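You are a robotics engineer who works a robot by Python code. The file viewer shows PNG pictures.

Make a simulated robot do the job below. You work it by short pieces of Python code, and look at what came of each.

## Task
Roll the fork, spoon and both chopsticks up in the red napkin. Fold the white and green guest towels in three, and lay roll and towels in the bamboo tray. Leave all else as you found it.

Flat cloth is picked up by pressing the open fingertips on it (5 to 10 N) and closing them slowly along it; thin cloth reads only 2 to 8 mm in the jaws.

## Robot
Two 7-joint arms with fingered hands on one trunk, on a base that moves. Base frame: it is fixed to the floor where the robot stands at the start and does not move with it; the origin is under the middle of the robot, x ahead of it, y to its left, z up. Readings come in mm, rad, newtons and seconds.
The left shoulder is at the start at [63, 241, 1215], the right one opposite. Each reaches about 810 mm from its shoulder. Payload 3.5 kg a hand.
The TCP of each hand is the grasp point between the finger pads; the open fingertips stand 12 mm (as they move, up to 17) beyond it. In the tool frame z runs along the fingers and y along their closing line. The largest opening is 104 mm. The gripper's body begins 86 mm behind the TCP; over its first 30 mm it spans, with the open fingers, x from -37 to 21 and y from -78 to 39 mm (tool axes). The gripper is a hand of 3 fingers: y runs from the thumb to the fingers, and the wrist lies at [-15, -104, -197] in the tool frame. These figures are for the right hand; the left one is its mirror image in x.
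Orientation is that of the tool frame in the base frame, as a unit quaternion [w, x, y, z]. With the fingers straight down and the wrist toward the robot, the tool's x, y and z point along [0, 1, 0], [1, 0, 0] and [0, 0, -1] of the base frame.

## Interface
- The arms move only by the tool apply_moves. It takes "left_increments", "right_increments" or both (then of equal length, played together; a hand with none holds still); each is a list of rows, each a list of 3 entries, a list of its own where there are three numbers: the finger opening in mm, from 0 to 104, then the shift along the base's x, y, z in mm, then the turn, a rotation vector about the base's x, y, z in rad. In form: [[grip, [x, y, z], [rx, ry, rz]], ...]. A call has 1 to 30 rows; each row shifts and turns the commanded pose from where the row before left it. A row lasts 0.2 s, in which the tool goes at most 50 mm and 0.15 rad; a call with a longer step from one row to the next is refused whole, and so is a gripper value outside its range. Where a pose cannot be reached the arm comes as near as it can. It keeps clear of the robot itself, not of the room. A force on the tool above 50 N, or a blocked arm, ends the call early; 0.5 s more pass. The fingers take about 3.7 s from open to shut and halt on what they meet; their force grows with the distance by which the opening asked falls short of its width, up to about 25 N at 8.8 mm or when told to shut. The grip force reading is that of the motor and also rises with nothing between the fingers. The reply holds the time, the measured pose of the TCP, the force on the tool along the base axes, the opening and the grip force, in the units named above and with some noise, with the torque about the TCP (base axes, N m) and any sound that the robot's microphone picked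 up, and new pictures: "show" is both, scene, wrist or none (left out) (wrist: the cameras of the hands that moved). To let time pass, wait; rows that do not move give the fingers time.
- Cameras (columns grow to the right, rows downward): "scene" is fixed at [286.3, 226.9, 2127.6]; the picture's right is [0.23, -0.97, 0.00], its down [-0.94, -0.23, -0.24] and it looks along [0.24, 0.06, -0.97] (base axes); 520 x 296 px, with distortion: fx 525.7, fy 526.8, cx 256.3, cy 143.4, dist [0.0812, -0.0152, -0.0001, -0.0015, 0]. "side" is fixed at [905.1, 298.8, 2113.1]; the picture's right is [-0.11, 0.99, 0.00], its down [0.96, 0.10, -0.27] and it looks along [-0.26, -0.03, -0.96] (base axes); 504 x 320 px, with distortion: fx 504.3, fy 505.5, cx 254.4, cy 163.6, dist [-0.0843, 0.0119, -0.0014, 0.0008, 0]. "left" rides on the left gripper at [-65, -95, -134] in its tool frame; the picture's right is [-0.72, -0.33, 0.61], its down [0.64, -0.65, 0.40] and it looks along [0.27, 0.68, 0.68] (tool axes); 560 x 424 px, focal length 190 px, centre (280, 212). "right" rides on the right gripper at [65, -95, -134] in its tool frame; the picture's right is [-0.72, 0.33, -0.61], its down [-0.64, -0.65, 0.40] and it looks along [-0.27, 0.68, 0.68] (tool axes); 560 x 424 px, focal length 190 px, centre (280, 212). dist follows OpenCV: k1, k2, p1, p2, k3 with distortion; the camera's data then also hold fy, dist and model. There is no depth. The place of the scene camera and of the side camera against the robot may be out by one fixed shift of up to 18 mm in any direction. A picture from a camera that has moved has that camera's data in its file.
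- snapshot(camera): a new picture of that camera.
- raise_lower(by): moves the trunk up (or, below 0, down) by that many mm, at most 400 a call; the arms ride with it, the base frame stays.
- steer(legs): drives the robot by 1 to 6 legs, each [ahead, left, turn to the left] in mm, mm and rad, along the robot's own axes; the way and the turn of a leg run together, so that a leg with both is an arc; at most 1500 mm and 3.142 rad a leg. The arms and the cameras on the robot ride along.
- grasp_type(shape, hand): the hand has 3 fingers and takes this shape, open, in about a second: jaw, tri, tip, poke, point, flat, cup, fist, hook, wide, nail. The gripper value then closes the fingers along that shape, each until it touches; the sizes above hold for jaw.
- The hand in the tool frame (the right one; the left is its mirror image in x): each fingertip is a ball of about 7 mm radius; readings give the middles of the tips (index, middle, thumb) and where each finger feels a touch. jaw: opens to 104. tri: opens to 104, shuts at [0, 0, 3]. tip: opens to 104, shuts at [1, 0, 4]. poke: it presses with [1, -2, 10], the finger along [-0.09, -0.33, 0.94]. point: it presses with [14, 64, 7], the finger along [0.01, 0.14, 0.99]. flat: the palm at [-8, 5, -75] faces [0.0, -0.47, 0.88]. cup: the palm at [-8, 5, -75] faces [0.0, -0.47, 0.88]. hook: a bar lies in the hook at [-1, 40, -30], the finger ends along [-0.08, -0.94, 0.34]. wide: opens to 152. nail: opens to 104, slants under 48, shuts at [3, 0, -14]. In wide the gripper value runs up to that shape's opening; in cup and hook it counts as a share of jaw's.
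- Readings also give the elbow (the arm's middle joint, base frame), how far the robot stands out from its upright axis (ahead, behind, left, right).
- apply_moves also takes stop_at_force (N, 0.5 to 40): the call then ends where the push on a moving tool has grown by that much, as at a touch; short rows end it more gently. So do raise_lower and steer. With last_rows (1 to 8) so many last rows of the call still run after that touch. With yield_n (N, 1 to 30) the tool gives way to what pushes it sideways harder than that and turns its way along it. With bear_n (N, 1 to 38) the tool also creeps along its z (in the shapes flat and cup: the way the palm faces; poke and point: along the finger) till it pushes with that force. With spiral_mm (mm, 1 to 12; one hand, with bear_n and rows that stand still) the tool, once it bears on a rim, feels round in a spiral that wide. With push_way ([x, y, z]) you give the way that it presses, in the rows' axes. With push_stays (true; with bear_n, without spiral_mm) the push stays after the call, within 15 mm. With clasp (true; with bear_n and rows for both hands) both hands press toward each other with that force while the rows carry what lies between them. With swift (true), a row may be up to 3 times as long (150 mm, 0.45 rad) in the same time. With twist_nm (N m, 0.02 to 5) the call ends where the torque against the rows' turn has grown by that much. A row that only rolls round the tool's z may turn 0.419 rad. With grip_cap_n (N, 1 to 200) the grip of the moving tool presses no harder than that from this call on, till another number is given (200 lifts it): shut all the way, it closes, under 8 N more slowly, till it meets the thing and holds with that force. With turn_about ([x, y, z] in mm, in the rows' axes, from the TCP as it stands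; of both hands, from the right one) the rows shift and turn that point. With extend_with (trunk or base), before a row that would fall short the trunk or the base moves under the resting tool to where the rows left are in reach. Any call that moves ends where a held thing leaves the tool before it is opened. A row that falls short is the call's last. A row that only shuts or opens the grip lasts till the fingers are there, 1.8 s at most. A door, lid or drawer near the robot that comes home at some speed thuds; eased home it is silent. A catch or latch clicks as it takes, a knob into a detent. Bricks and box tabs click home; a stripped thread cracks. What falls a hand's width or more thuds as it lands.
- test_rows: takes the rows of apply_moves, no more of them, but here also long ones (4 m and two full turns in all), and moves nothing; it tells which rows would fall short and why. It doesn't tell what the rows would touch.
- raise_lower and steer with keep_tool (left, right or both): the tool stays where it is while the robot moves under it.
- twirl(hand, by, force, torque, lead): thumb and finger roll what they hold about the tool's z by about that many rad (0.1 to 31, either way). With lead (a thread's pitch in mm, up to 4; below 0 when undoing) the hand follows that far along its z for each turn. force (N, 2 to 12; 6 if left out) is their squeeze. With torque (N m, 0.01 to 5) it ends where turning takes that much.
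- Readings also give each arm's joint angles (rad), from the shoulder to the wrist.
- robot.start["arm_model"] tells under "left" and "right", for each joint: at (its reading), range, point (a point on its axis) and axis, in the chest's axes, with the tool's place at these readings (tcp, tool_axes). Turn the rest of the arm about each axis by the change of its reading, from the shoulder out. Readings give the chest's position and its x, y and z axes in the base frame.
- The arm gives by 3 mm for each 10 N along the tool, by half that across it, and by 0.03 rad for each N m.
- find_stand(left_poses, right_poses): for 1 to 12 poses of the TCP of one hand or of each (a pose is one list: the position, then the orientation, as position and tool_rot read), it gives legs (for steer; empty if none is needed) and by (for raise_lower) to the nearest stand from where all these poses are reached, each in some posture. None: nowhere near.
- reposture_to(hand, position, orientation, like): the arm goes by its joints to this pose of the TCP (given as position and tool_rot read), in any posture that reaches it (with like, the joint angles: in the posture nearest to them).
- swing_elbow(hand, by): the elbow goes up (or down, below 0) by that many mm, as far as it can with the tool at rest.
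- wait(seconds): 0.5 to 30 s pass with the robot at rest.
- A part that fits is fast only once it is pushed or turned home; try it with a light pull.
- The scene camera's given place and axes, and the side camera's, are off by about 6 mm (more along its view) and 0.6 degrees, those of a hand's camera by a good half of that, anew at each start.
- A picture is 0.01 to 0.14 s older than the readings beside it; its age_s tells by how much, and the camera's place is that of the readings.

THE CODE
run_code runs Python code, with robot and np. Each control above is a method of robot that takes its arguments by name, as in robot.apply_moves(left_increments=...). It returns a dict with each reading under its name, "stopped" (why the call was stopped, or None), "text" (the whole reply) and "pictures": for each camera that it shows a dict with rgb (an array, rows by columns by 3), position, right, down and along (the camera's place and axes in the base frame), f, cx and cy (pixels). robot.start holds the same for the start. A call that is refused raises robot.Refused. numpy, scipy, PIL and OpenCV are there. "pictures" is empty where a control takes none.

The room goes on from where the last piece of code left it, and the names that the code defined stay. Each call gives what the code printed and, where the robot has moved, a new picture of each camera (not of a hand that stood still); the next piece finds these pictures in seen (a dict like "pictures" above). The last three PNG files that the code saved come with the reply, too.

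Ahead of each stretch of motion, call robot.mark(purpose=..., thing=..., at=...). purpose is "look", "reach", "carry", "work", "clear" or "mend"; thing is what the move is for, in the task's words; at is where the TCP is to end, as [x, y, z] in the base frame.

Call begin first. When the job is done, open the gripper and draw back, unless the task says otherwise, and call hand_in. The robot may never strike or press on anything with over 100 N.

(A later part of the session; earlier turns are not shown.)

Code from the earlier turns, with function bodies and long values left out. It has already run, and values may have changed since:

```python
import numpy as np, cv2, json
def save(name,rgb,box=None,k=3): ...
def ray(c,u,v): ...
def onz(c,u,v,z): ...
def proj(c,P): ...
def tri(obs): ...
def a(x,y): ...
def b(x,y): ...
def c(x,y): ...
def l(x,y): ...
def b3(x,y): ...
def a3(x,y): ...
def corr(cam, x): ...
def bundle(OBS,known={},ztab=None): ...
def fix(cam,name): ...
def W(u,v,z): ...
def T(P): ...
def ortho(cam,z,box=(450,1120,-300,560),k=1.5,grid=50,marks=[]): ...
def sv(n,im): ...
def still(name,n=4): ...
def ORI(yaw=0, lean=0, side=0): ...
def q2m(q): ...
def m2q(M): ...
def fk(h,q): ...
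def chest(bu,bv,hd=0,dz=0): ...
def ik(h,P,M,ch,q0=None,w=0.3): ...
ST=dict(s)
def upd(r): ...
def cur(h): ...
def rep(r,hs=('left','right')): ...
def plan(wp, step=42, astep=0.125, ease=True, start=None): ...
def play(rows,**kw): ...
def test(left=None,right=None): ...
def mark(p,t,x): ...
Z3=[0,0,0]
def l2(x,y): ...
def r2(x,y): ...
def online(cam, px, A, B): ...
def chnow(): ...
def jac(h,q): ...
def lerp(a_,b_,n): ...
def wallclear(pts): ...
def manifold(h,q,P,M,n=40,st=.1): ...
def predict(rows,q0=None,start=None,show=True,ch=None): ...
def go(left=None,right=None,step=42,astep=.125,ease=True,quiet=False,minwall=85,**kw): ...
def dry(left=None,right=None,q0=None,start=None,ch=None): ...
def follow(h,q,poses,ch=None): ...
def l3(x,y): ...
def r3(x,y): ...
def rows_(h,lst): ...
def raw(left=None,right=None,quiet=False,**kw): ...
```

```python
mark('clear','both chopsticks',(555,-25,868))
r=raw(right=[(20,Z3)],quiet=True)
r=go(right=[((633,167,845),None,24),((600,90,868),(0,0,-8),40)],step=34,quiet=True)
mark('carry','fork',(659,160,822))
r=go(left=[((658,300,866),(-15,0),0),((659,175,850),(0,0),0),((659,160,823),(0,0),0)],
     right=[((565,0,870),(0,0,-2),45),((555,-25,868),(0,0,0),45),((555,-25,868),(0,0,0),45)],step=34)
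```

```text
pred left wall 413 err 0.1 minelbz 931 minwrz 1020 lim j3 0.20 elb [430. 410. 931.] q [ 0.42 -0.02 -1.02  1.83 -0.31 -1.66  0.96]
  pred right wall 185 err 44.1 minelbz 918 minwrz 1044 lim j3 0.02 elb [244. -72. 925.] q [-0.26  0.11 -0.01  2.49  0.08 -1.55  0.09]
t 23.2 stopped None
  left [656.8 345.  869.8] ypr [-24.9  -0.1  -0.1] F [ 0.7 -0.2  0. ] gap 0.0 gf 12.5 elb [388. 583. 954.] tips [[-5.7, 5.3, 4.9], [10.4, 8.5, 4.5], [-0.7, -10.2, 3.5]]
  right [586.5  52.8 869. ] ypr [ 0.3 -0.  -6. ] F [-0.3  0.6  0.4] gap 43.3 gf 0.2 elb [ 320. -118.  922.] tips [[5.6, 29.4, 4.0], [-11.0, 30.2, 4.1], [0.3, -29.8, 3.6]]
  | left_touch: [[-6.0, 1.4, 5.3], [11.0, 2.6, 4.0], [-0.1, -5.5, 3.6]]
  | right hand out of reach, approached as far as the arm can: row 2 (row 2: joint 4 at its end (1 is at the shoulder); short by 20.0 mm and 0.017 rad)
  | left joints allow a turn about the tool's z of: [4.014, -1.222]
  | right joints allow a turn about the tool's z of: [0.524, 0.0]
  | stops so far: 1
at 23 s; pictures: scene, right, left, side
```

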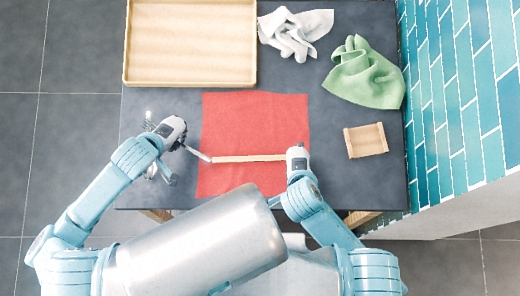

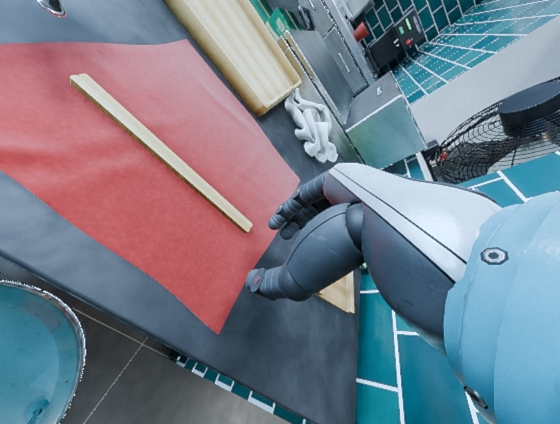

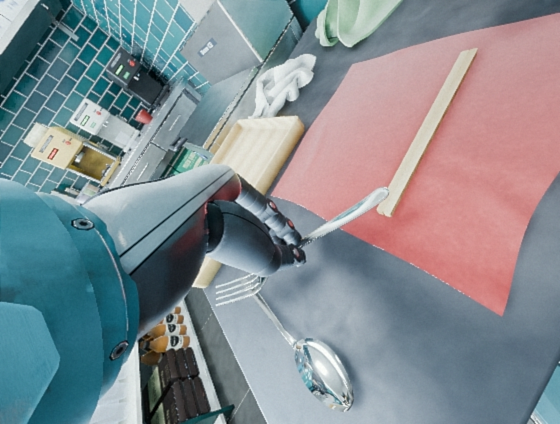

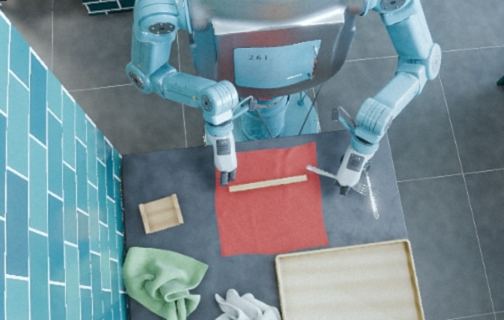

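```python
sv('a.png',ortho(fix(seen['side'],'side'),806,(490,830,-20,340),3))
cp,cR=chnow()
for dz in(50,80,110):
    ch=(cp+[0,0,dz],cR);print('dz',dz)
    for h,sg in(('right',-1),('left',1)):
        q=follow(h,ST[h+'_joint angles'],[cur(h)]*4,ch)[-1][0]
        pre=[((560,-25,868),(0,0,0),40)] if h=='right' else [((659,160,823),(0,0),0),((655,428,812),(-86,0),0),((645,160,825),(0,0),0)]
        seq=pre+[((548,165+sg*95,850),(0,0,0),40),((548,165+sg*95,812),None,0),((575,165+sg*95,880),(0,10,0),0),((690,165+sg*95,820),(0,50,0),0),((650,165+sg*55,820),(0,-30,-sg*18),0),((640,165+sg*55,835),(0,65,-sg*18),0)]
        for n in range(len(pre)+2,len(seq)+1): dry(**{h:seq[:n]},q0={h:q},ch=ch)
```

```text
dz 50
  pred right wall 165 err 3.7 minelbz 991 minwrz 1009 lim j3 0.02 elb [ 261. -156.  993.] q [-0.2   0.46 -0.75  2.28 -0.39 -1.31  0.89]
  pred right wall 164 err 3.7 minelbz 971 minwrz 1013 lim j3 0.02 elb [ 319. -113.  971.] q [ 0.01  0.3  -0.6   2.4  -0.11 -1.75  0.64]
  pred right wall 155 err 3.7 minelbz 966 minwrz 1012 lim j3 0.02 elb [ 516.  -54. 1029.] q [ 0.71  0.1  -0.52  1.17  0.46 -1.87  0.46]
  pred right wall 164 err 3.6 minelbz 968 minwrz 926 lim j3 0.02 elb [220. -81. 984.] q [-0.33  0.17 -0.4   1.95 -0.56 -0.3   0.87]
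  pred right wall 150 err 3.7 minelbz 966 minwrz 934 lim j3 0.02 elb [ 499.  -62. 1016.] q [ 0.64  0.12 -0.47  1.21  0.76 -1.94  0.74]
  pred left wall 414 err 0.2 minelbz 962 minwrz 1009 lim j3 0.24 elb [286. 503. 971.] q [-0.08  0.28 -0.94  2.15 -0.52 -1.43  0.94]
  pred left wall 414 err 0.2 minelbz 961 minwrz 1009 lim j5 0.20 elb [337. 456. 962.] q [ 0.08  0.11 -0.78  2.26 -0.29 -1.81  0.68]
  pred left wall 414 err 0.3 minelbz 962 minwrz 1009 lim j5 0.02 elb [ 504.  346. 1037.] q [ 0.68 -0.31 -0.09  1.04 -0.16 -1.86  0.25]
  pred left wall 414 err 0.3 minelbz 962 minwrz 926 lim j5 0.10 elb [228. 430. 978.] q [-0.3   0.01 -0.51  1.85 -0.84 -0.35  0.98]
  pred left wall 414 err 0.3 minelbz 961 minwrz 927 lim j5 0.06 elb [ 499.  393. 1020.] q [ 0.64 -0.13 -0.34  1.09  0.48 -1.95  0.71]
dz 80
  pred right wall 167 err 0.1 minelbz 1023 minwrz 1009 lim j3 0.10 elb [ 261. -157. 1023.] q [-0.19  0.47 -0.76  2.17 -0.42 -1.22  0.95]
  pred right wall 166 err 0.2 minelbz 1005 minwrz 1013 lim j3 0.10 elb [ 311. -125. 1005.] q [-0.02  0.35 -0.63  2.32 -0.11 -1.64  0.69]
  pred right wall 167 err 0.2 minelbz 999 minwrz 1012 lim j5 0.09 elb [ 511.  -36. 1054.] q [ 0.68  0.03 -0.43  1.06  0.33 -1.79  0.37]
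  pred right wall 166 err 0.2 minelbz 999 minwrz 926 lim j3 0.10 elb [ 221.  -65. 1012.] q [-0.33  0.12 -0.35  1.82 -0.64 -0.19  0.91]
  pred right wall 139 err 0.3 minelbz 998 minwrz 934 lim j3 0.10 elb [ 504.  -66. 1050.] q [ 0.67  0.14 -0.56  1.09  0.81 -1.82  0.71]
  pred left wall 414 err 0.3 minelbz 992 minwrz 1009 lim j1 0.29 elb [ 263.  489. 1002.] q [-0.16  0.23 -0.85  2.05 -0.56 -1.28  0.9 ]
  pred left wall 414 err 0.3 minelbz 992 minwrz 1009 lim j1 0.28 elb [308. 446. 992.] q [-0.02  0.08 -0.72  2.19 -0.34 -1.67  0.62]
  pred left wall 414 err 0.3 minelbz 991 minwrz 1009 lim j5 0.10 elb [ 516.  375. 1066.] q [ 0.72 -0.19 -0.32  0.91  0.11 -1.74  0.38]
  pred left wall 414 err 0.3 minelbz 992 minwrz 926 lim j5 0.20 elb [ 224.  403. 1012.] q [-0.32 -0.09 -0.4   1.73 -0.88 -0.19  0.96]
  pred left wall 414 err 0.3 minelbz 991 minwrz 927 lim j5 0.16 elb [ 502.  389. 1052.] q [ 0.65 -0.14 -0.33  0.96  0.45 -1.84  0.65]
dz 110
  pred right wall 157 err 0.1 minelbz 1055 minwrz 1009 lim j3 0.21 elb [ 281. -169. 1055.] q [-0.12  0.52 -0.87  2.06 -0.43 -1.17  1.09]
  pred right wall 157 err 0.1 minelbz 1043 minwrz 1013 lim j3 0.21 elb [ 323. -151. 1043.] q [ 0.03  0.44 -0.73  2.23 -0.08 -1.53  0.83]
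  pred right wall 157 err 0.2 minelbz 1033 minwrz 1012 lim j3 0.21 elb [ 517.  -38. 1089.] q [ 0.72  0.04 -0.52  0.92  0.4  -1.66  0.38]
  pred right wall 156 err 0.2 minelbz 1031 minwrz 926 lim j3 0.21 elb [ 225.  -45. 1039.] q [-0.32  0.05 -0.29  1.69 -0.72 -0.06  0.95]
  pred right wall 132 err 0.3 minelbz 1030 minwrz 934 lim j3 0.21 elb [ 512.  -63. 1086.] q [ 0.7   0.14 -0.65  0.94  0.86 -1.7   0.66]
  pred left wall 414 err 0.3 minelbz 1022 minwrz 1009 lim j1 0.22 elb [ 239.  465. 1035.] q [-0.25  0.14 -0.73  1.94 -0.61 -1.11  0.84]
  pred left wall 414 err 0.3 minelbz 1022 minwrz 1009 lim j1 0.22 elb [ 282.  428. 1025.] q [-0.11  0.01 -0.64  2.11 -0.39 -1.52  0.55]
  pred left wall 414 err 0.3 minelbz 1022 minwrz 1009 lim j1 0.17 elb [ 520.  365. 1103.] q [ 0.74 -0.24 -0.23  0.74  0.02 -1.61  0.33]
  pred left wall 414 err 0.3 minelbz 1022 minwrz 926 lim j1 0.17 elb [ 228.  374. 1047.] q [-0.32 -0.2  -0.27  1.59 -0.88 -0.02  0.86]
  pred left wall 414 err 0.3 minelbz 1022 minwrz 927 lim j1 0.18 elb [ 508.  381. 1089.] q [ 0.68 -0.18 -0.27  0.79  0.38 -1.73  0.57]
at 23 s; pictures: a.png
```

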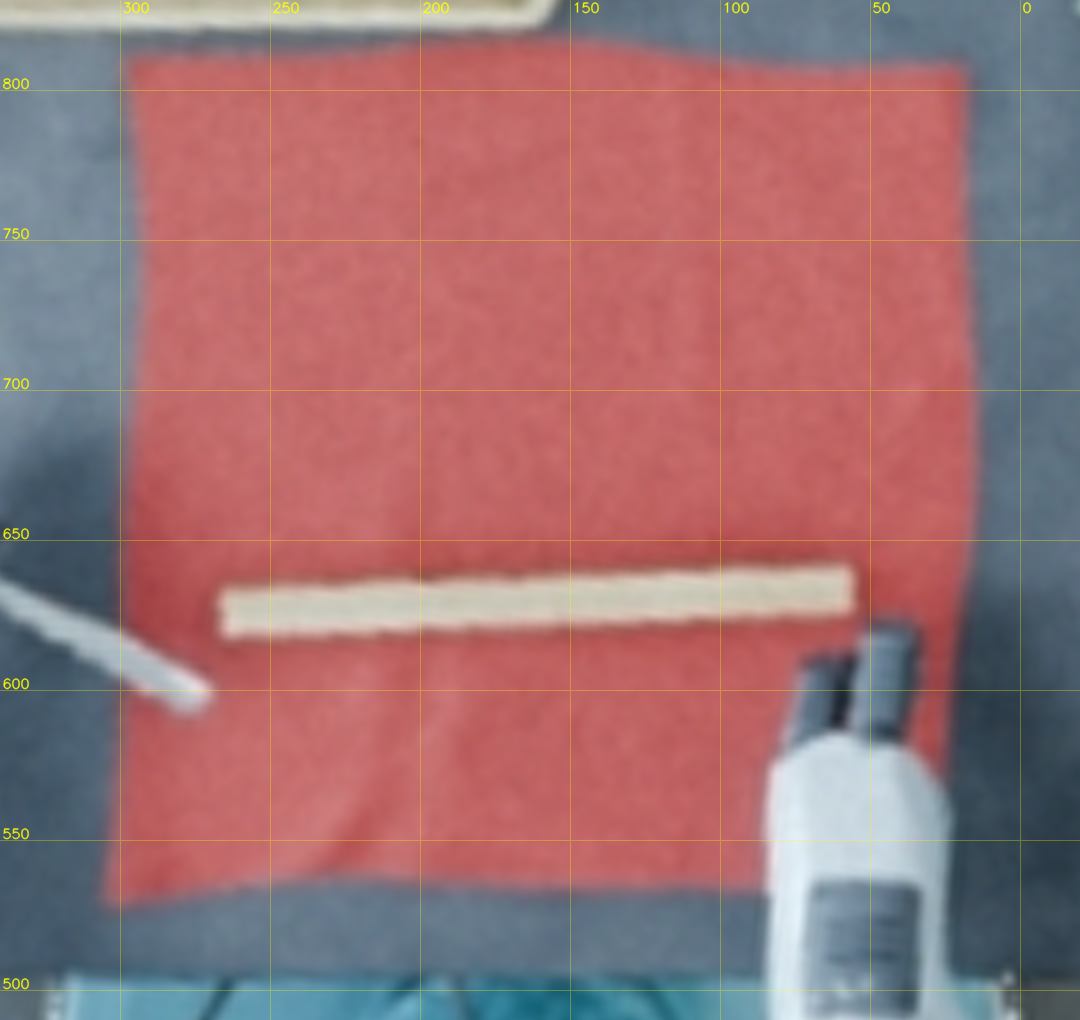

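```python
Lc=fix(seen['left'],'left');Dc=fix(seen['side'],'side')
save('a.png',Lc['rgb'],(190,160,420,330),5)
def go(left=None,right=None,step=42,astep=.125,ease=True,quiet=False,minwall=85,force=False,**kw):
    wp={h:w for h,w in(('left',left),('right',right)) if w}
    rows=plan(wp,step,astep,ease);pr=predict(rows,show=not quiet)
    if 'right' in pr and pr['right']['wall']<minwall: raise Exception('right arm too near the wall')
    if len(next(iter(rows.values())))<=30:
        t_=robot.test_rows(**rows)['text']
        if 'every row is in reach' not in t_ and not force: raise Exception(t_)
    r=play(rows,**kw)
    if not quiet: rep(r,list(wp))
    return r
mark('carry','fork',T(cur('left')[0]))
r=upd(robot.raise_lower(by=80,keep_tool='both'));rep(r);print(r['chest position'],r['chest axes'],r['right_joint angles'])
```

```text
t 25.0 stopped None
  left [656.8 344.5 868.7] ypr [-25.   -0.   -0.2] F [ 0.   0.5 -0.3] gap 0.0 gf 11.8 elb [ 352.  575. 1025.] tips [[-5.7, 5.3, 4.9], [9.7, 9.0, 4.2], [0.0, -9.5, 4.3]]
  right [586.2  52.6 868. ] ypr [ 0.2  0.2 -6.1] F [ 0.1 -0.2  0.9] gap 43.3 gf 0.1 elb [ 287. -134. 1006.] tips [[5.6, 29.4, 4.0], [-11.0, 30.2, 4.1], [0.3, -29.8, 3.6]]
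  | left_touch: [[-6.2, 2.0, 4.3], [10.9, 3.6, 2.3], [-0.7, -4.9, 3.8]]
  | stops so far: 1
[235.0, 262.2, 1294.8] [[0.9713, 0.2282, -0.0675], [-0.2288, 0.9735, 0.0], [0.0657, 0.0155, 0.9977]] [-0.086, 0.377, -0.674, 2.251, -0.311, -1.473, 0.702]
at 25 s; pictures: scene, side, a.png
```

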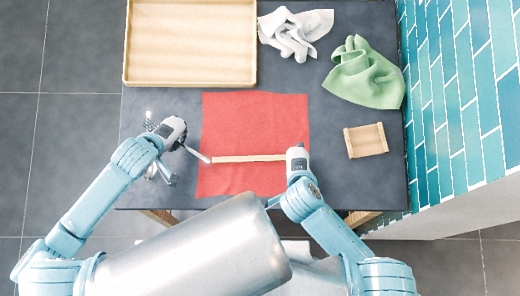

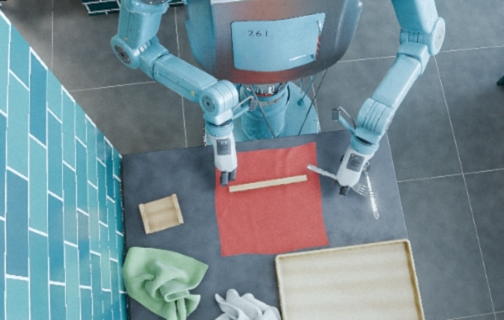

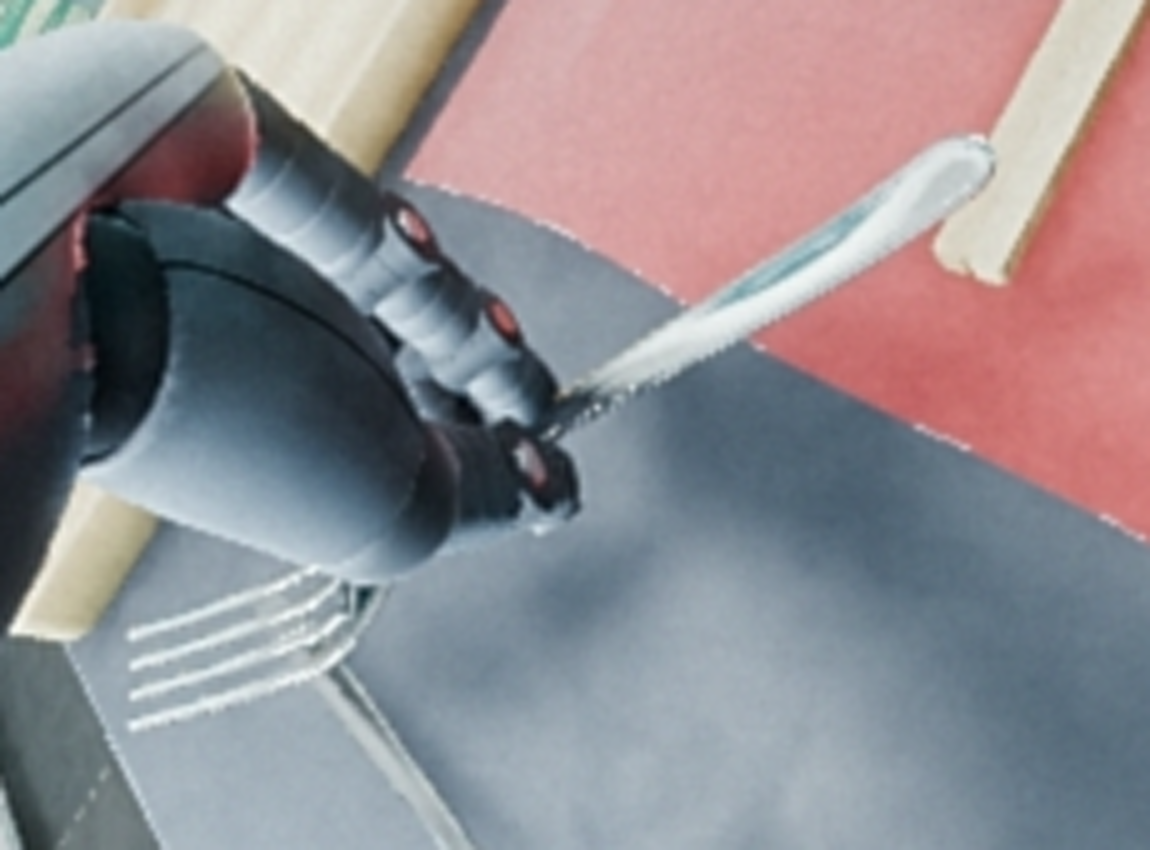

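```python
he,e_=tri([(Lc,190+988/5,160+148/5),(Dc,*proj(Dc,W(597,270,806)))]);print(T(he),e_)
tn=onz(Lc,190+130/5,160+682/5,879);print(T(tn))
P,M=W(656.8,345,869.8),ORI(-24.9)
print('tool',M.T@(he-P),M.T@(tn-P))
```

```text
[610.8  262.98 857.31] [0.4, 0.4]
[698.59 429.63 879.  ]
tool [-93.76  -7.19  12.49] [94.35  2.27 -9.2 ]
at 25 s; pictures: none, as the robot has not moved
```

```python
mark('carry','fork',(658,161,816.5))
r=go(left=[((658,270,862),(-6,0),0),((658,170,842),(5,0),0),((658,161,816.5),(5,0),0)],
     right=[((575,-10,864),(0,0,-2),45),((570,-28,862),(0,0,0),45),((570,-28,862),(0,0,0),45)],step=30,astep=.1)
```

```text
pred left wall 405 err 0.0 minelbz 994 minwrz 1014 lim j1 0.24 elb [ 363.  372. 1003.] q [ 0.18 -0.16 -0.81  1.51 -0.54 -1.31  0.94]
  pred right wall 167 err 0.2 minelbz 1012 minwrz 1059 lim j3 0.18 elb [ 248. -220. 1057.] q [-0.29  0.68 -0.41  2.33 -0.03 -1.19  0.79]
t 27.3 stopped None
  left [658.  161.1 817.5] ypr [5.1 0.1 0.5] F [-0.1  0.8 -0.9] gap 0.0 gf 12.0 elb [ 407.  403. 1011.] tips [[-5.7, 5.3, 4.9], [9.7, 9.0, 4.2], [0.0, -9.5, 4.3]]
  right [569.6 -28.5 862.8] ypr [0.  0.1 0.1] F [-0.1  0.1  0.5] gap 43.3 gf 0.1 elb [ 249. -220. 1060.] tips [[5.6, 29.4, 4.0], [-11.0, 30.2, 4.1], [0.3, -29.8, 3.6]]
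  | left_touch: [[-5.8, 2.4, 5.1], [11.1, 4.2, 2.3], [-0.8, -4.4, 3.5]]
  | left joints allow a turn about the tool's z of: [2.618, 0.0]
  | right joints allow a turn about the tool's z of: [1.222, -5.061]
  | stops so far: 1
at 27 s; pictures: scene, right, left, side
```

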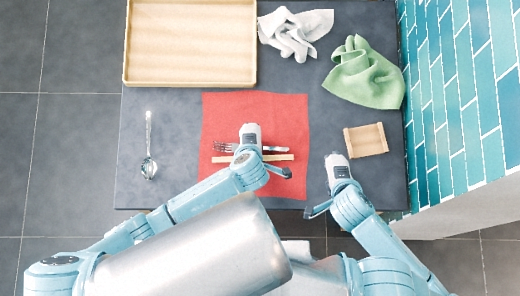

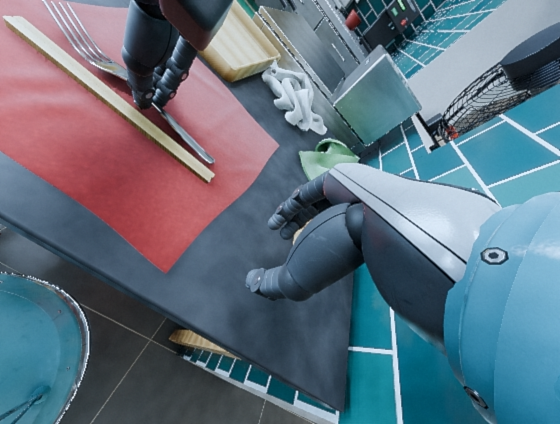

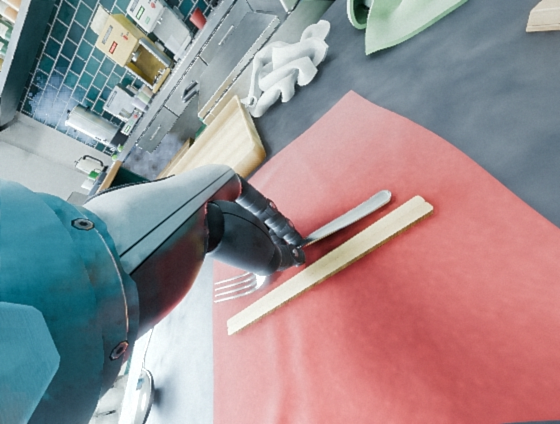

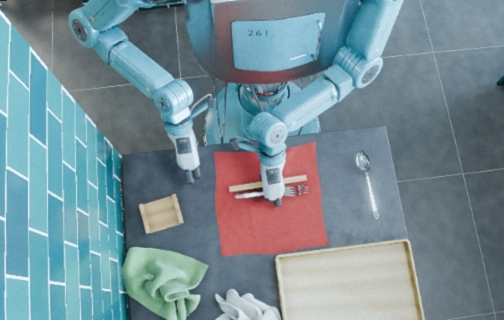

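```python
mark('clear','fork',(659,165,845))
r=raw(left=[(12,(0.8,0,-1)),(12,Z3)],quiet=True)
mark('reach','spoon',(652,427.4,815.5))
r=go(left=[((659,163,842),None,12),((657,250,865),(-25,0),30),((652,415,858),(-83,0),30),((652,427.4,835),(-85.4,0),30),((652,427.4,815.5),(-85.4,0),30)],step=36,astep=.12)
```

```text
pred left wall 405 err 0.3 minelbz 1014 minwrz 1013 lim j1 0.37 elb [ 456.  665. 1154.] q [ 0.85  0.92 -1.41  1.53  1.79 -0.74 -1.25]
t 32.0 stopped None
  left [651.8 427.5 815.3] ypr [-85.2  -0.2  -0.1] F [-0.1  0.2  0.5] gap 29.1 gf 0.0 elb [ 436.  658. 1127.] tips [[-6.0, 21.9, 3.6], [11.3, 22.3, 4.2], [1.0, -23.3, 2.1]]
  | left joints allow a turn about the tool's z of: [2.443, -3.316]
  | stops so far: 1
at 32 s; pictures: scene, left, side
```

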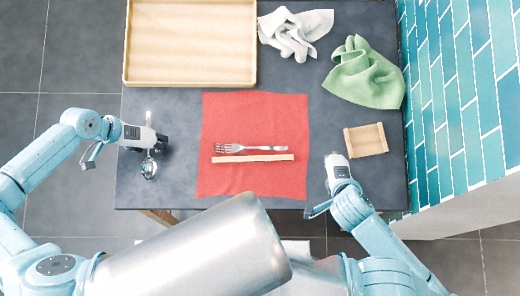

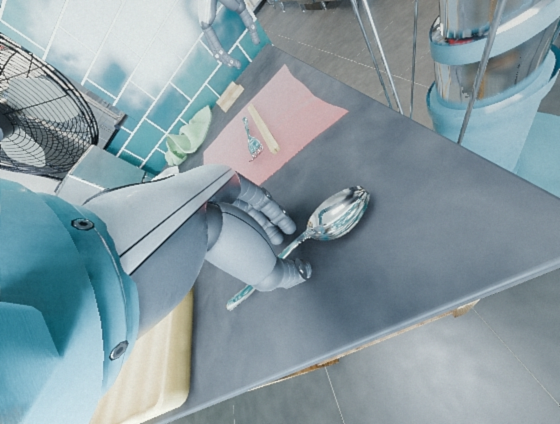

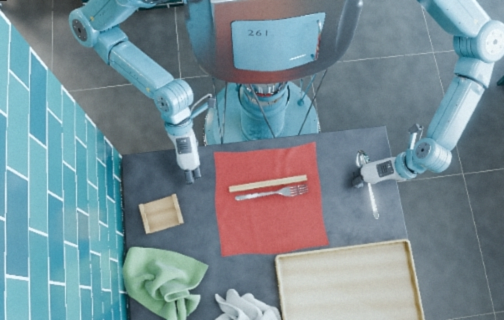

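```python
r=raw(left=[(0,Z3),(0,Z3)],grip_cap_n=12)
Dc=still('side');Sc=still('scene');Rc=still('right',2)
sv('a.png',np.vstack([ortho(c_,808,(590,700,20,320),4,25) for c_ in(Dc,Sc,Rc)]))
```

```text
t 34.2 stopped None
  left [651.8 427.4 815.6] ypr [-85.2  -0.1  -0. ] F [0.1 0.3 0.6] gap 0.4 gf 5.8 elb [ 436.  659. 1127.] tips [[-5.8, 3.4, 3.3], [11.3, 5.0, 3.8], [1.2, -5.5, 2.1]]
  | left_mean force: [0.09, 0.29, 0.39]
  | right_mean force: [-0.14, 0.28, 0.29]
  | left joints allow a turn about the tool's z of: [2.443, -3.316]
  | stops so far: 1
at 34 s; pictures: scene, left, side, a.png
```

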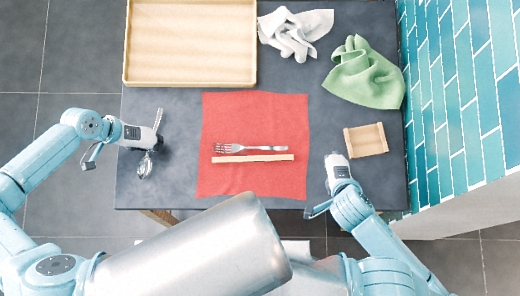

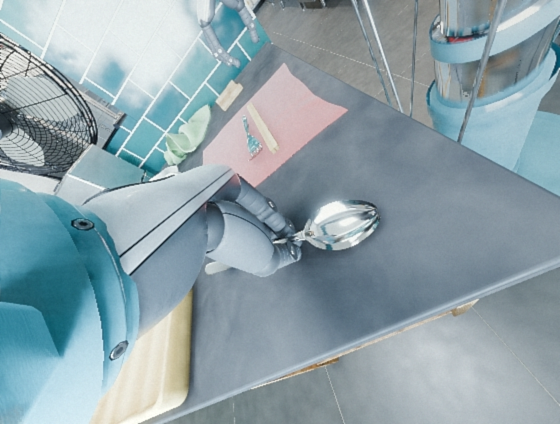

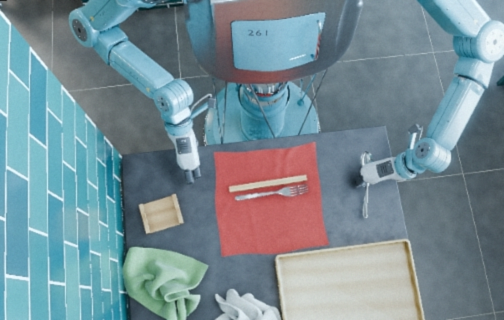

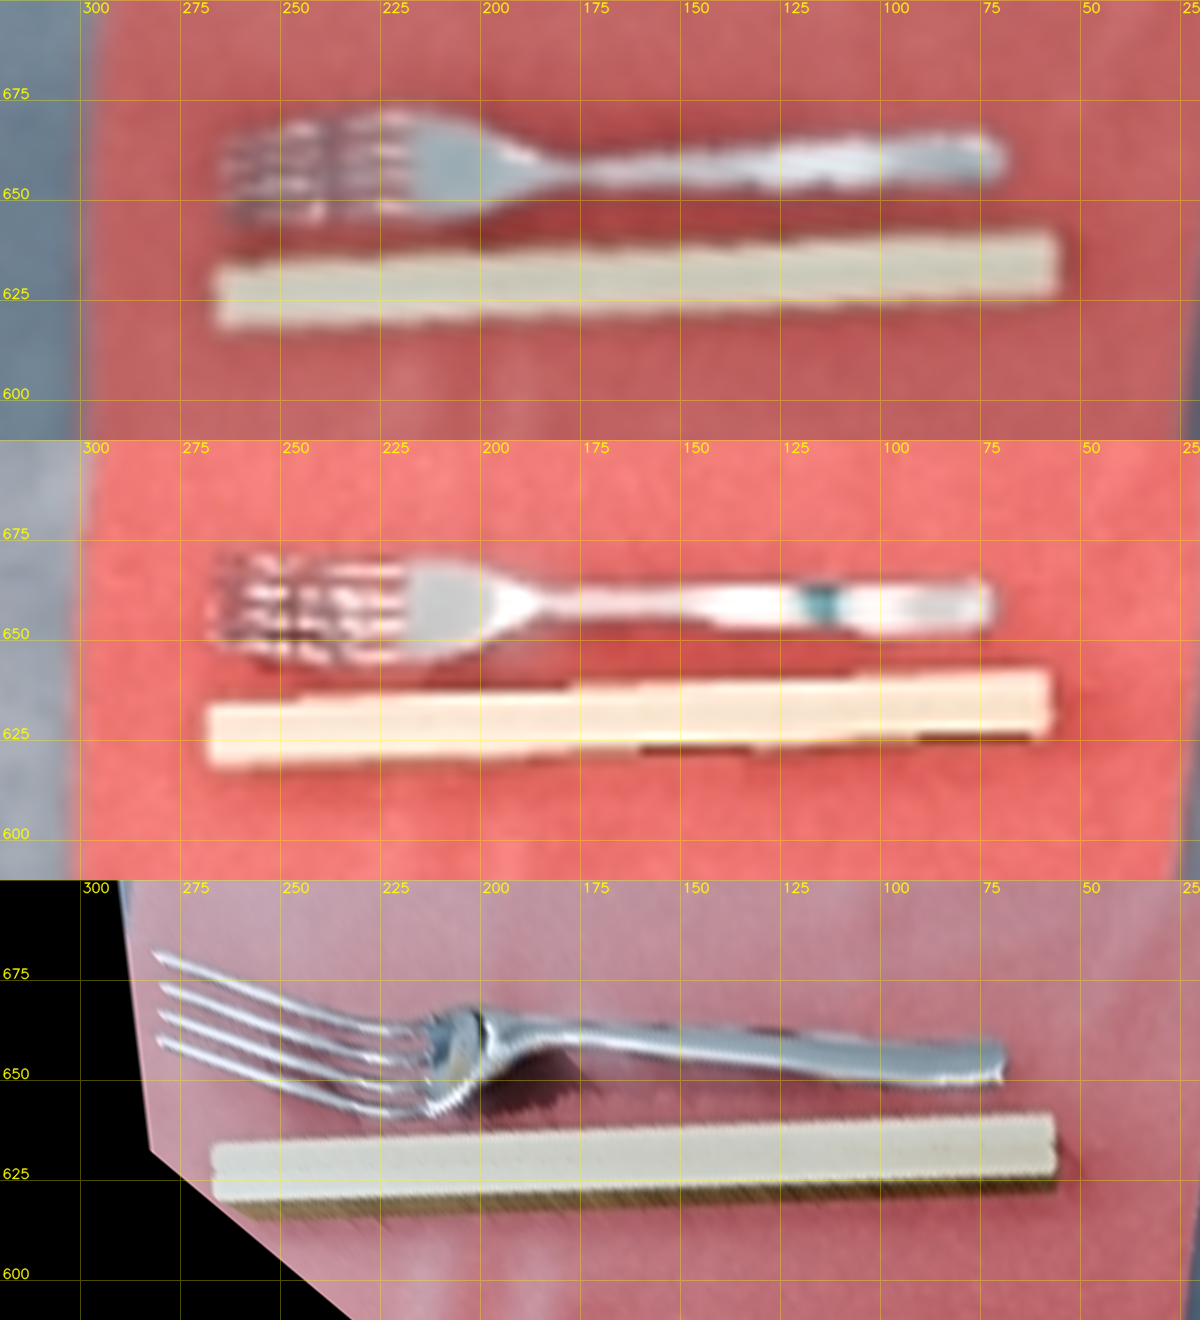

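```python
Lc=still('left',3)
save('a.png',Lc['rgb'],(190,160,400,310),6)
sv('b.png',np.hstack([ortho(c_,815,(550,780,360,480),4,25) for c_ in(Dc,Sc)]))
r=upd(robot.snapshot(camera='left'));rep(r,['left'])
```

```text
t None stopped None
  | taken
at 34 s; pictures: a.png, b.png
```

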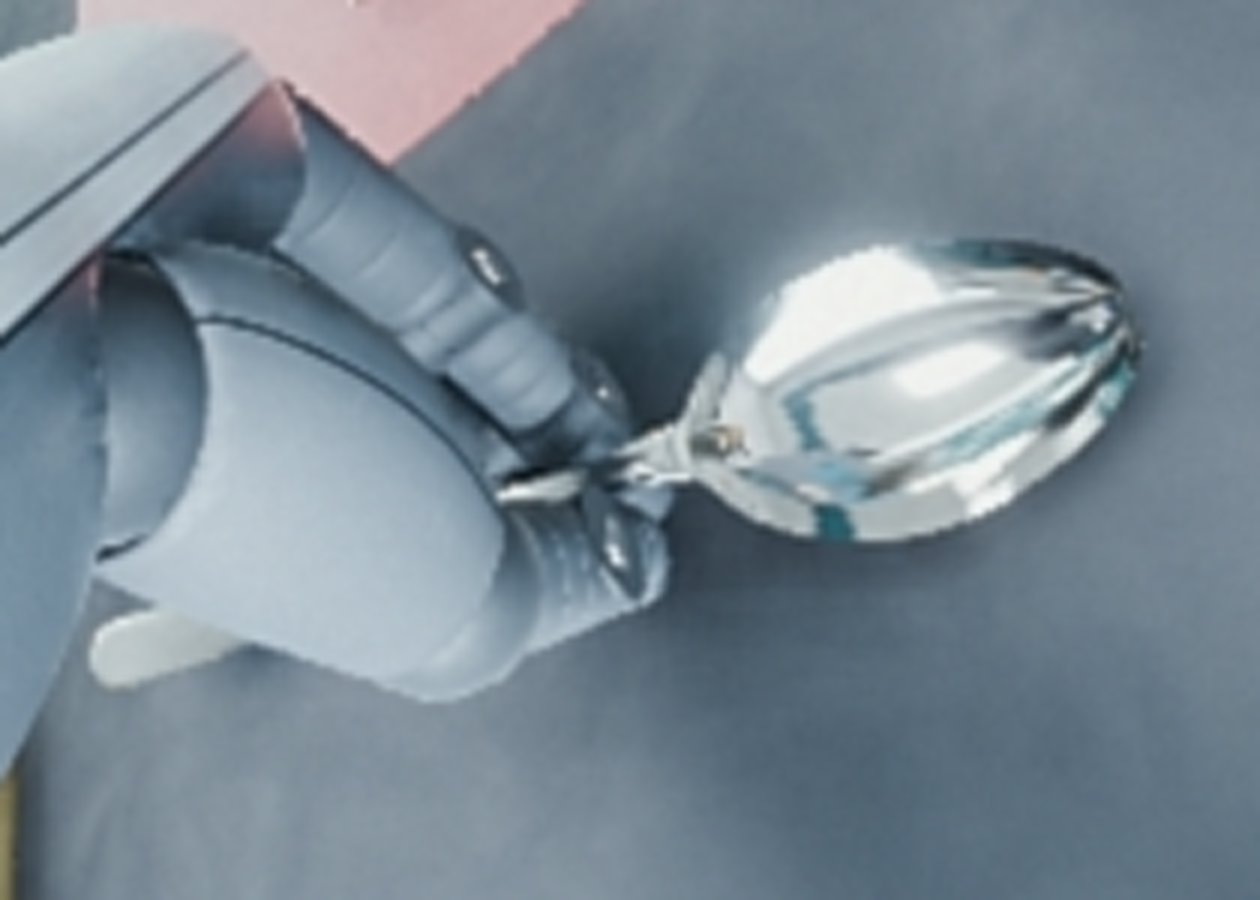

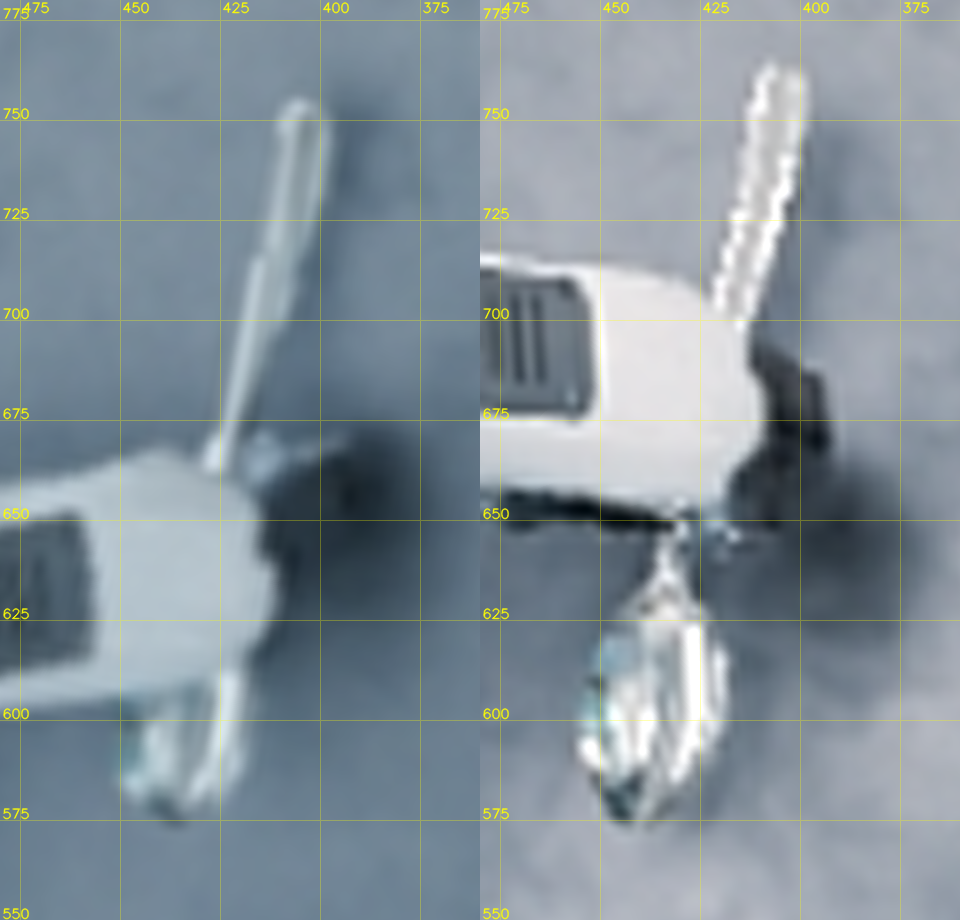

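```python
mark('mend','spoon',(652,427.4,815.5))
r=raw(left=[(30,Z3),(30,Z3)])
Dc=still('side');Sc=still('scene');Lc=still('left',3)
save('a.png',Lc['rgb'],(190,160,400,330),6)
sv('b.png',np.hstack([ortho(c_,812,(550,780,380,480),4,25) for c_ in(Dc,Sc,Lc)]))
```

```text
t 35.3 stopped None
  left [651.9 427.4 815.7] ypr [-85.2  -0.1  -0. ] F [-0.1  0.   0.8] gap 30.0 gf 0.0 elb [ 436.  659. 1127.] tips [[-6.1, 22.0, 3.8], [10.7, 21.5, 4.0], [0.0, -23.0, 3.2]]
  | left_mean force: [0.11, 0.32, 0.31]
  | right_mean force: [-0.12, 0.28, 0.3]
  | left joints allow a turn about the tool's z of: [2.443, -3.316]
  | stops so far: 1
at 35 s; pictures: scene, left, side, a.png, b.png
```

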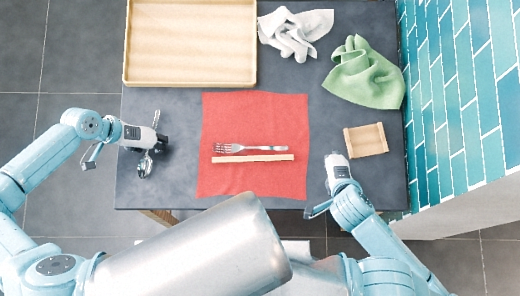

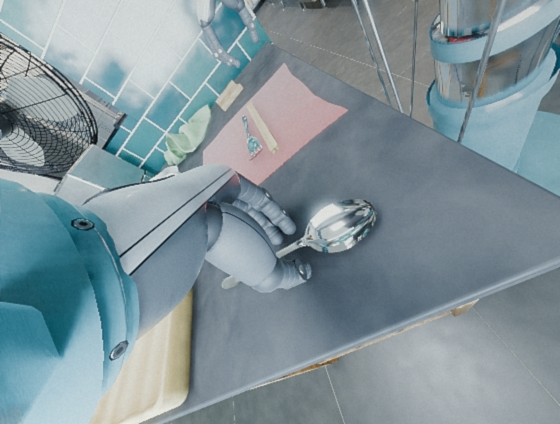

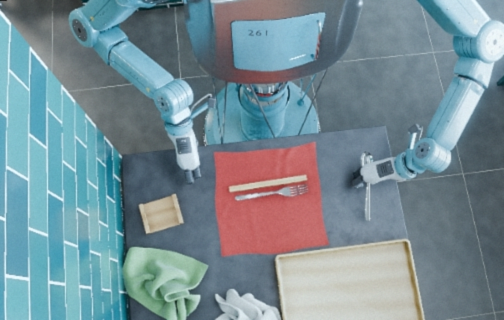

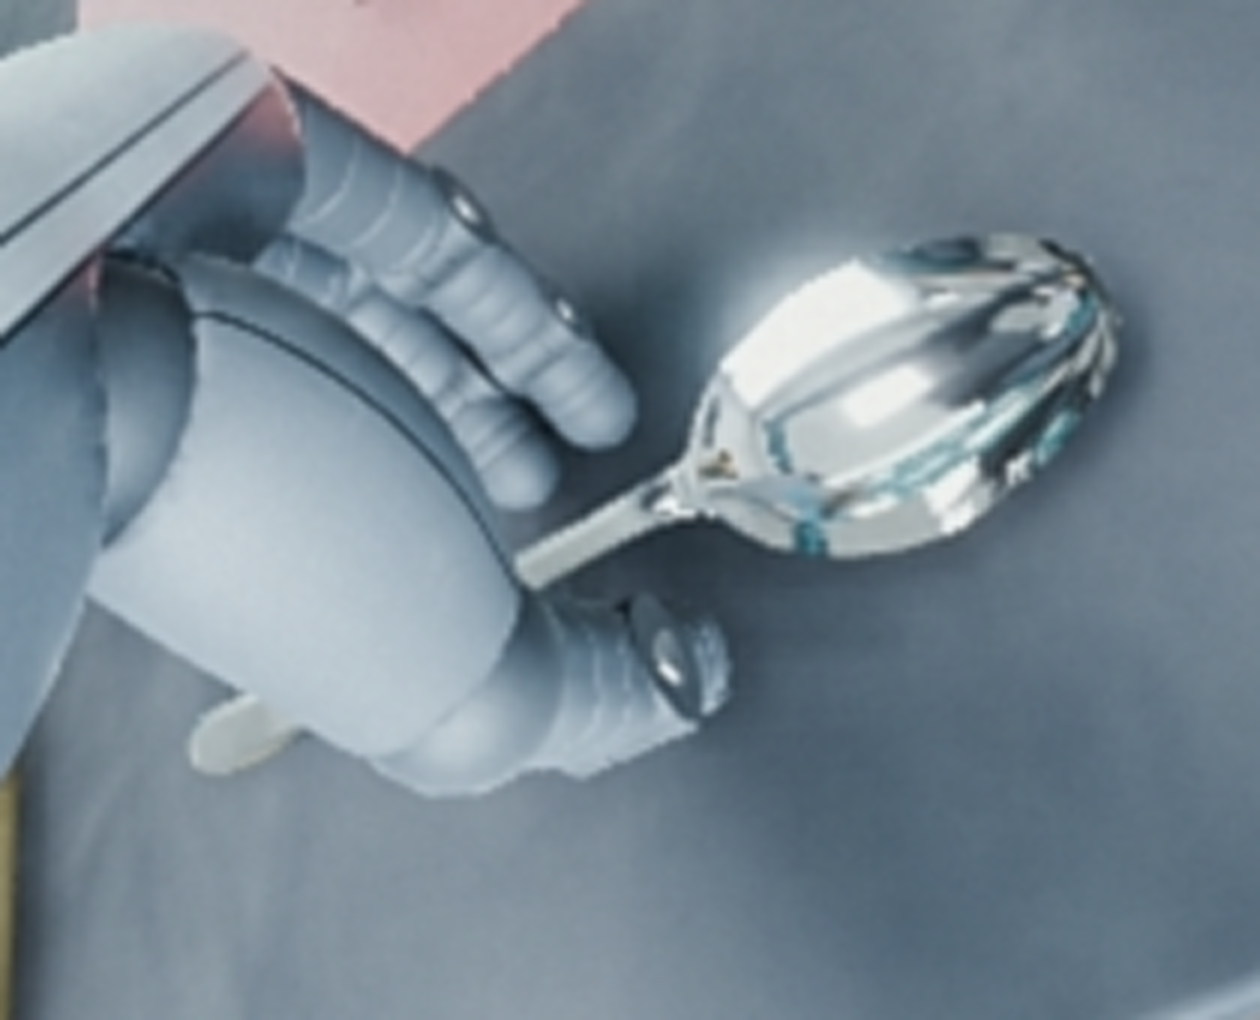

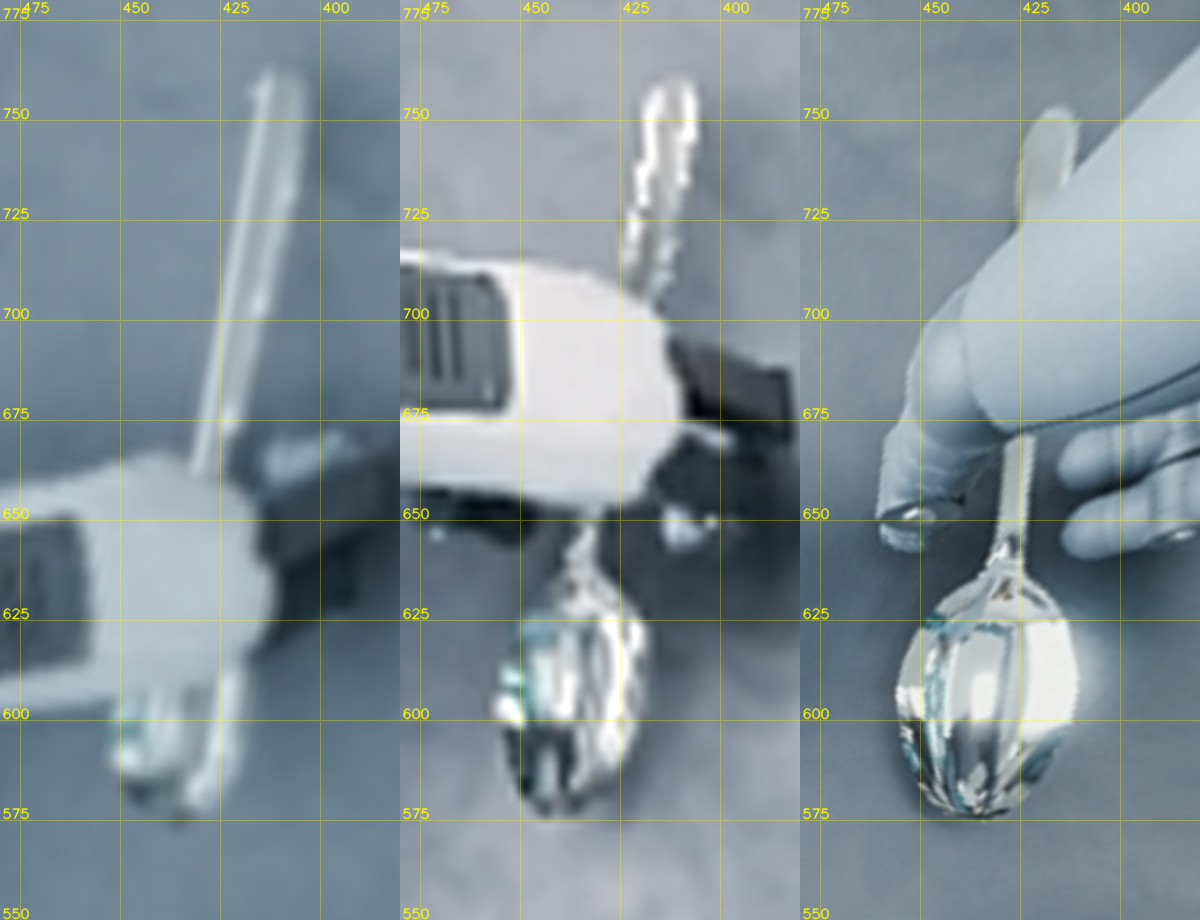

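```python
mark('mend','spoon',(654,429.3,818.5))
r=go(left=[((654,429.3,818.5),(-98.3,0),16)],astep=.09,quiet=True)
r=raw(left=[(0,Z3),(0,Z3)],grip_cap_n=7)
Lc=still('left',2);save('a.png',Lc['rgb'],(190,160,400,330),5)
```

```text
t 38.4 stopped None
  left [654.1 428.7 818.2] ypr [-98.5  -0.2  -0.1] F [-0.6  0.2  0.4] gap 2.5 gf 0.0 elb [ 456.  645. 1127.] tips [[-6.2, 5.2, 2.9], [10.7, 2.9, 2.4], [-0.4, -5.5, 1.1]]
  | left_mean force: [-0.73, 0.01, 0.44]
  | right_mean force: [-0.27, 0.34, 0.33]
  | left joints allow a turn about the tool's z of: [2.269, -3.491]
  | stops so far: 1
at 38 s; pictures: scene, left, side, a.png
```

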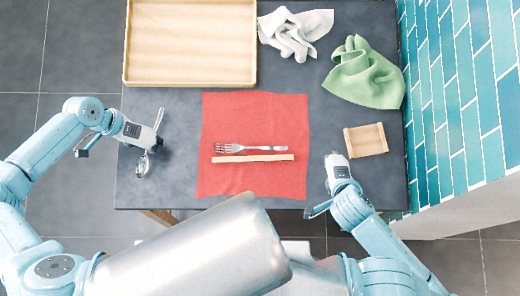

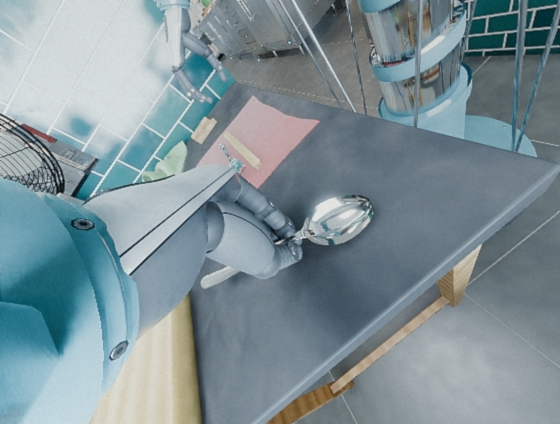

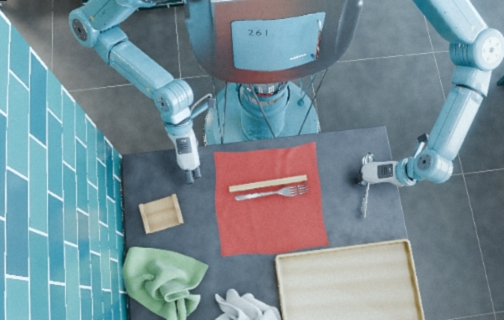

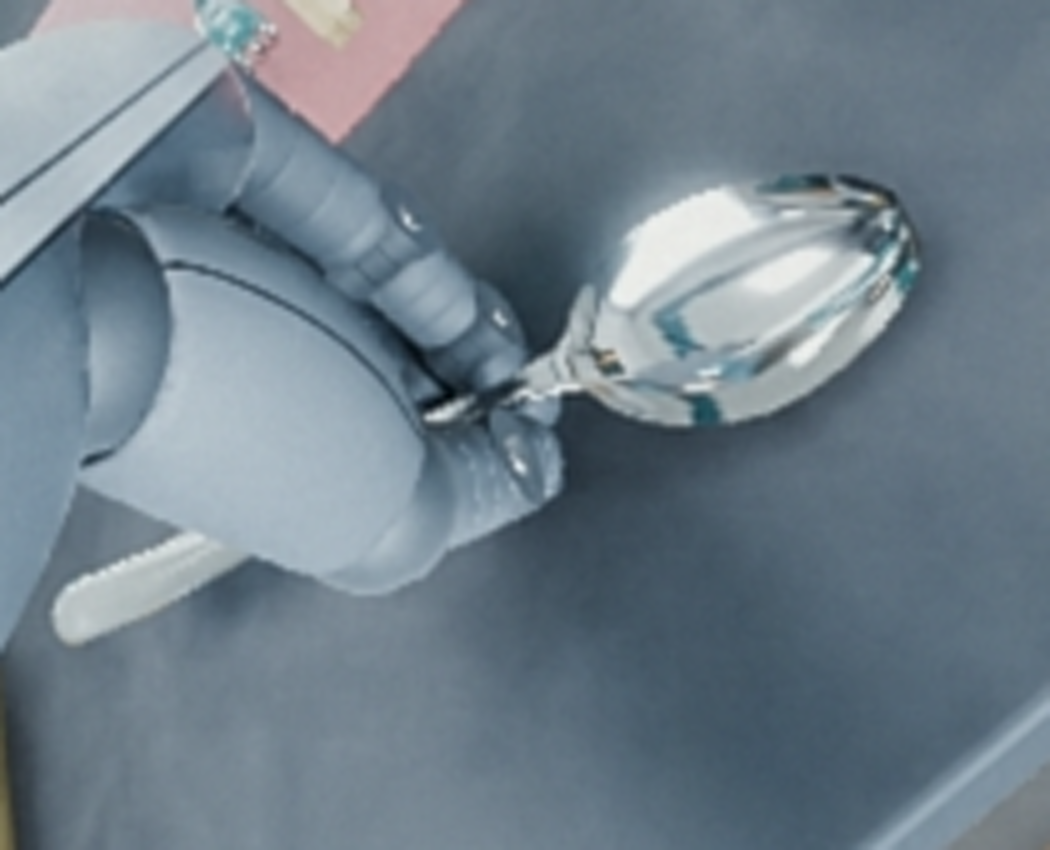

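```python
mark('mend','spoon',(604,436,820))
r=raw(left=[(40,Z3)],quiet=True)
r=go(left=[((640,431,819),None,64),((604,436,820),(-99.5,0),64)],step=9)
Dc=still('side',2);Sc=still('scene',2);Lc=still('left',3)
save('a.png',Lc['rgb'],(170,150,400,340),5)
sv('b.png',np.hstack([ortho(c_,818,(550,780,380,480),4,25) for c_ in(Dc,Sc,Lc)]))
```

```text
pred left wall 703 err 0.2 minelbz 1129 minwrz 1016 lim j3 0.89 elb [ 424.  673. 1139.] q [ 0.64  0.96 -1.16  1.63  1.69 -0.96 -1.42]
t 41.2 stopped None
  left [604.  435.9 819.6] ypr [-99.5   0.3  -0.1] F [-0.9  0.  -0.4] gap 61.6 gf 0.0 elb [ 424.  672. 1138.] tips [[-5.6, 38.4, 4.3], [10.8, 37.8, 4.3], [0.1, -40.7, 3.1]]
  | left joints allow a turn about the tool's z of: [2.967, -3.491]
  | stops so far: 1
at 41 s; pictures: scene, left, side, a.png, b.png
```

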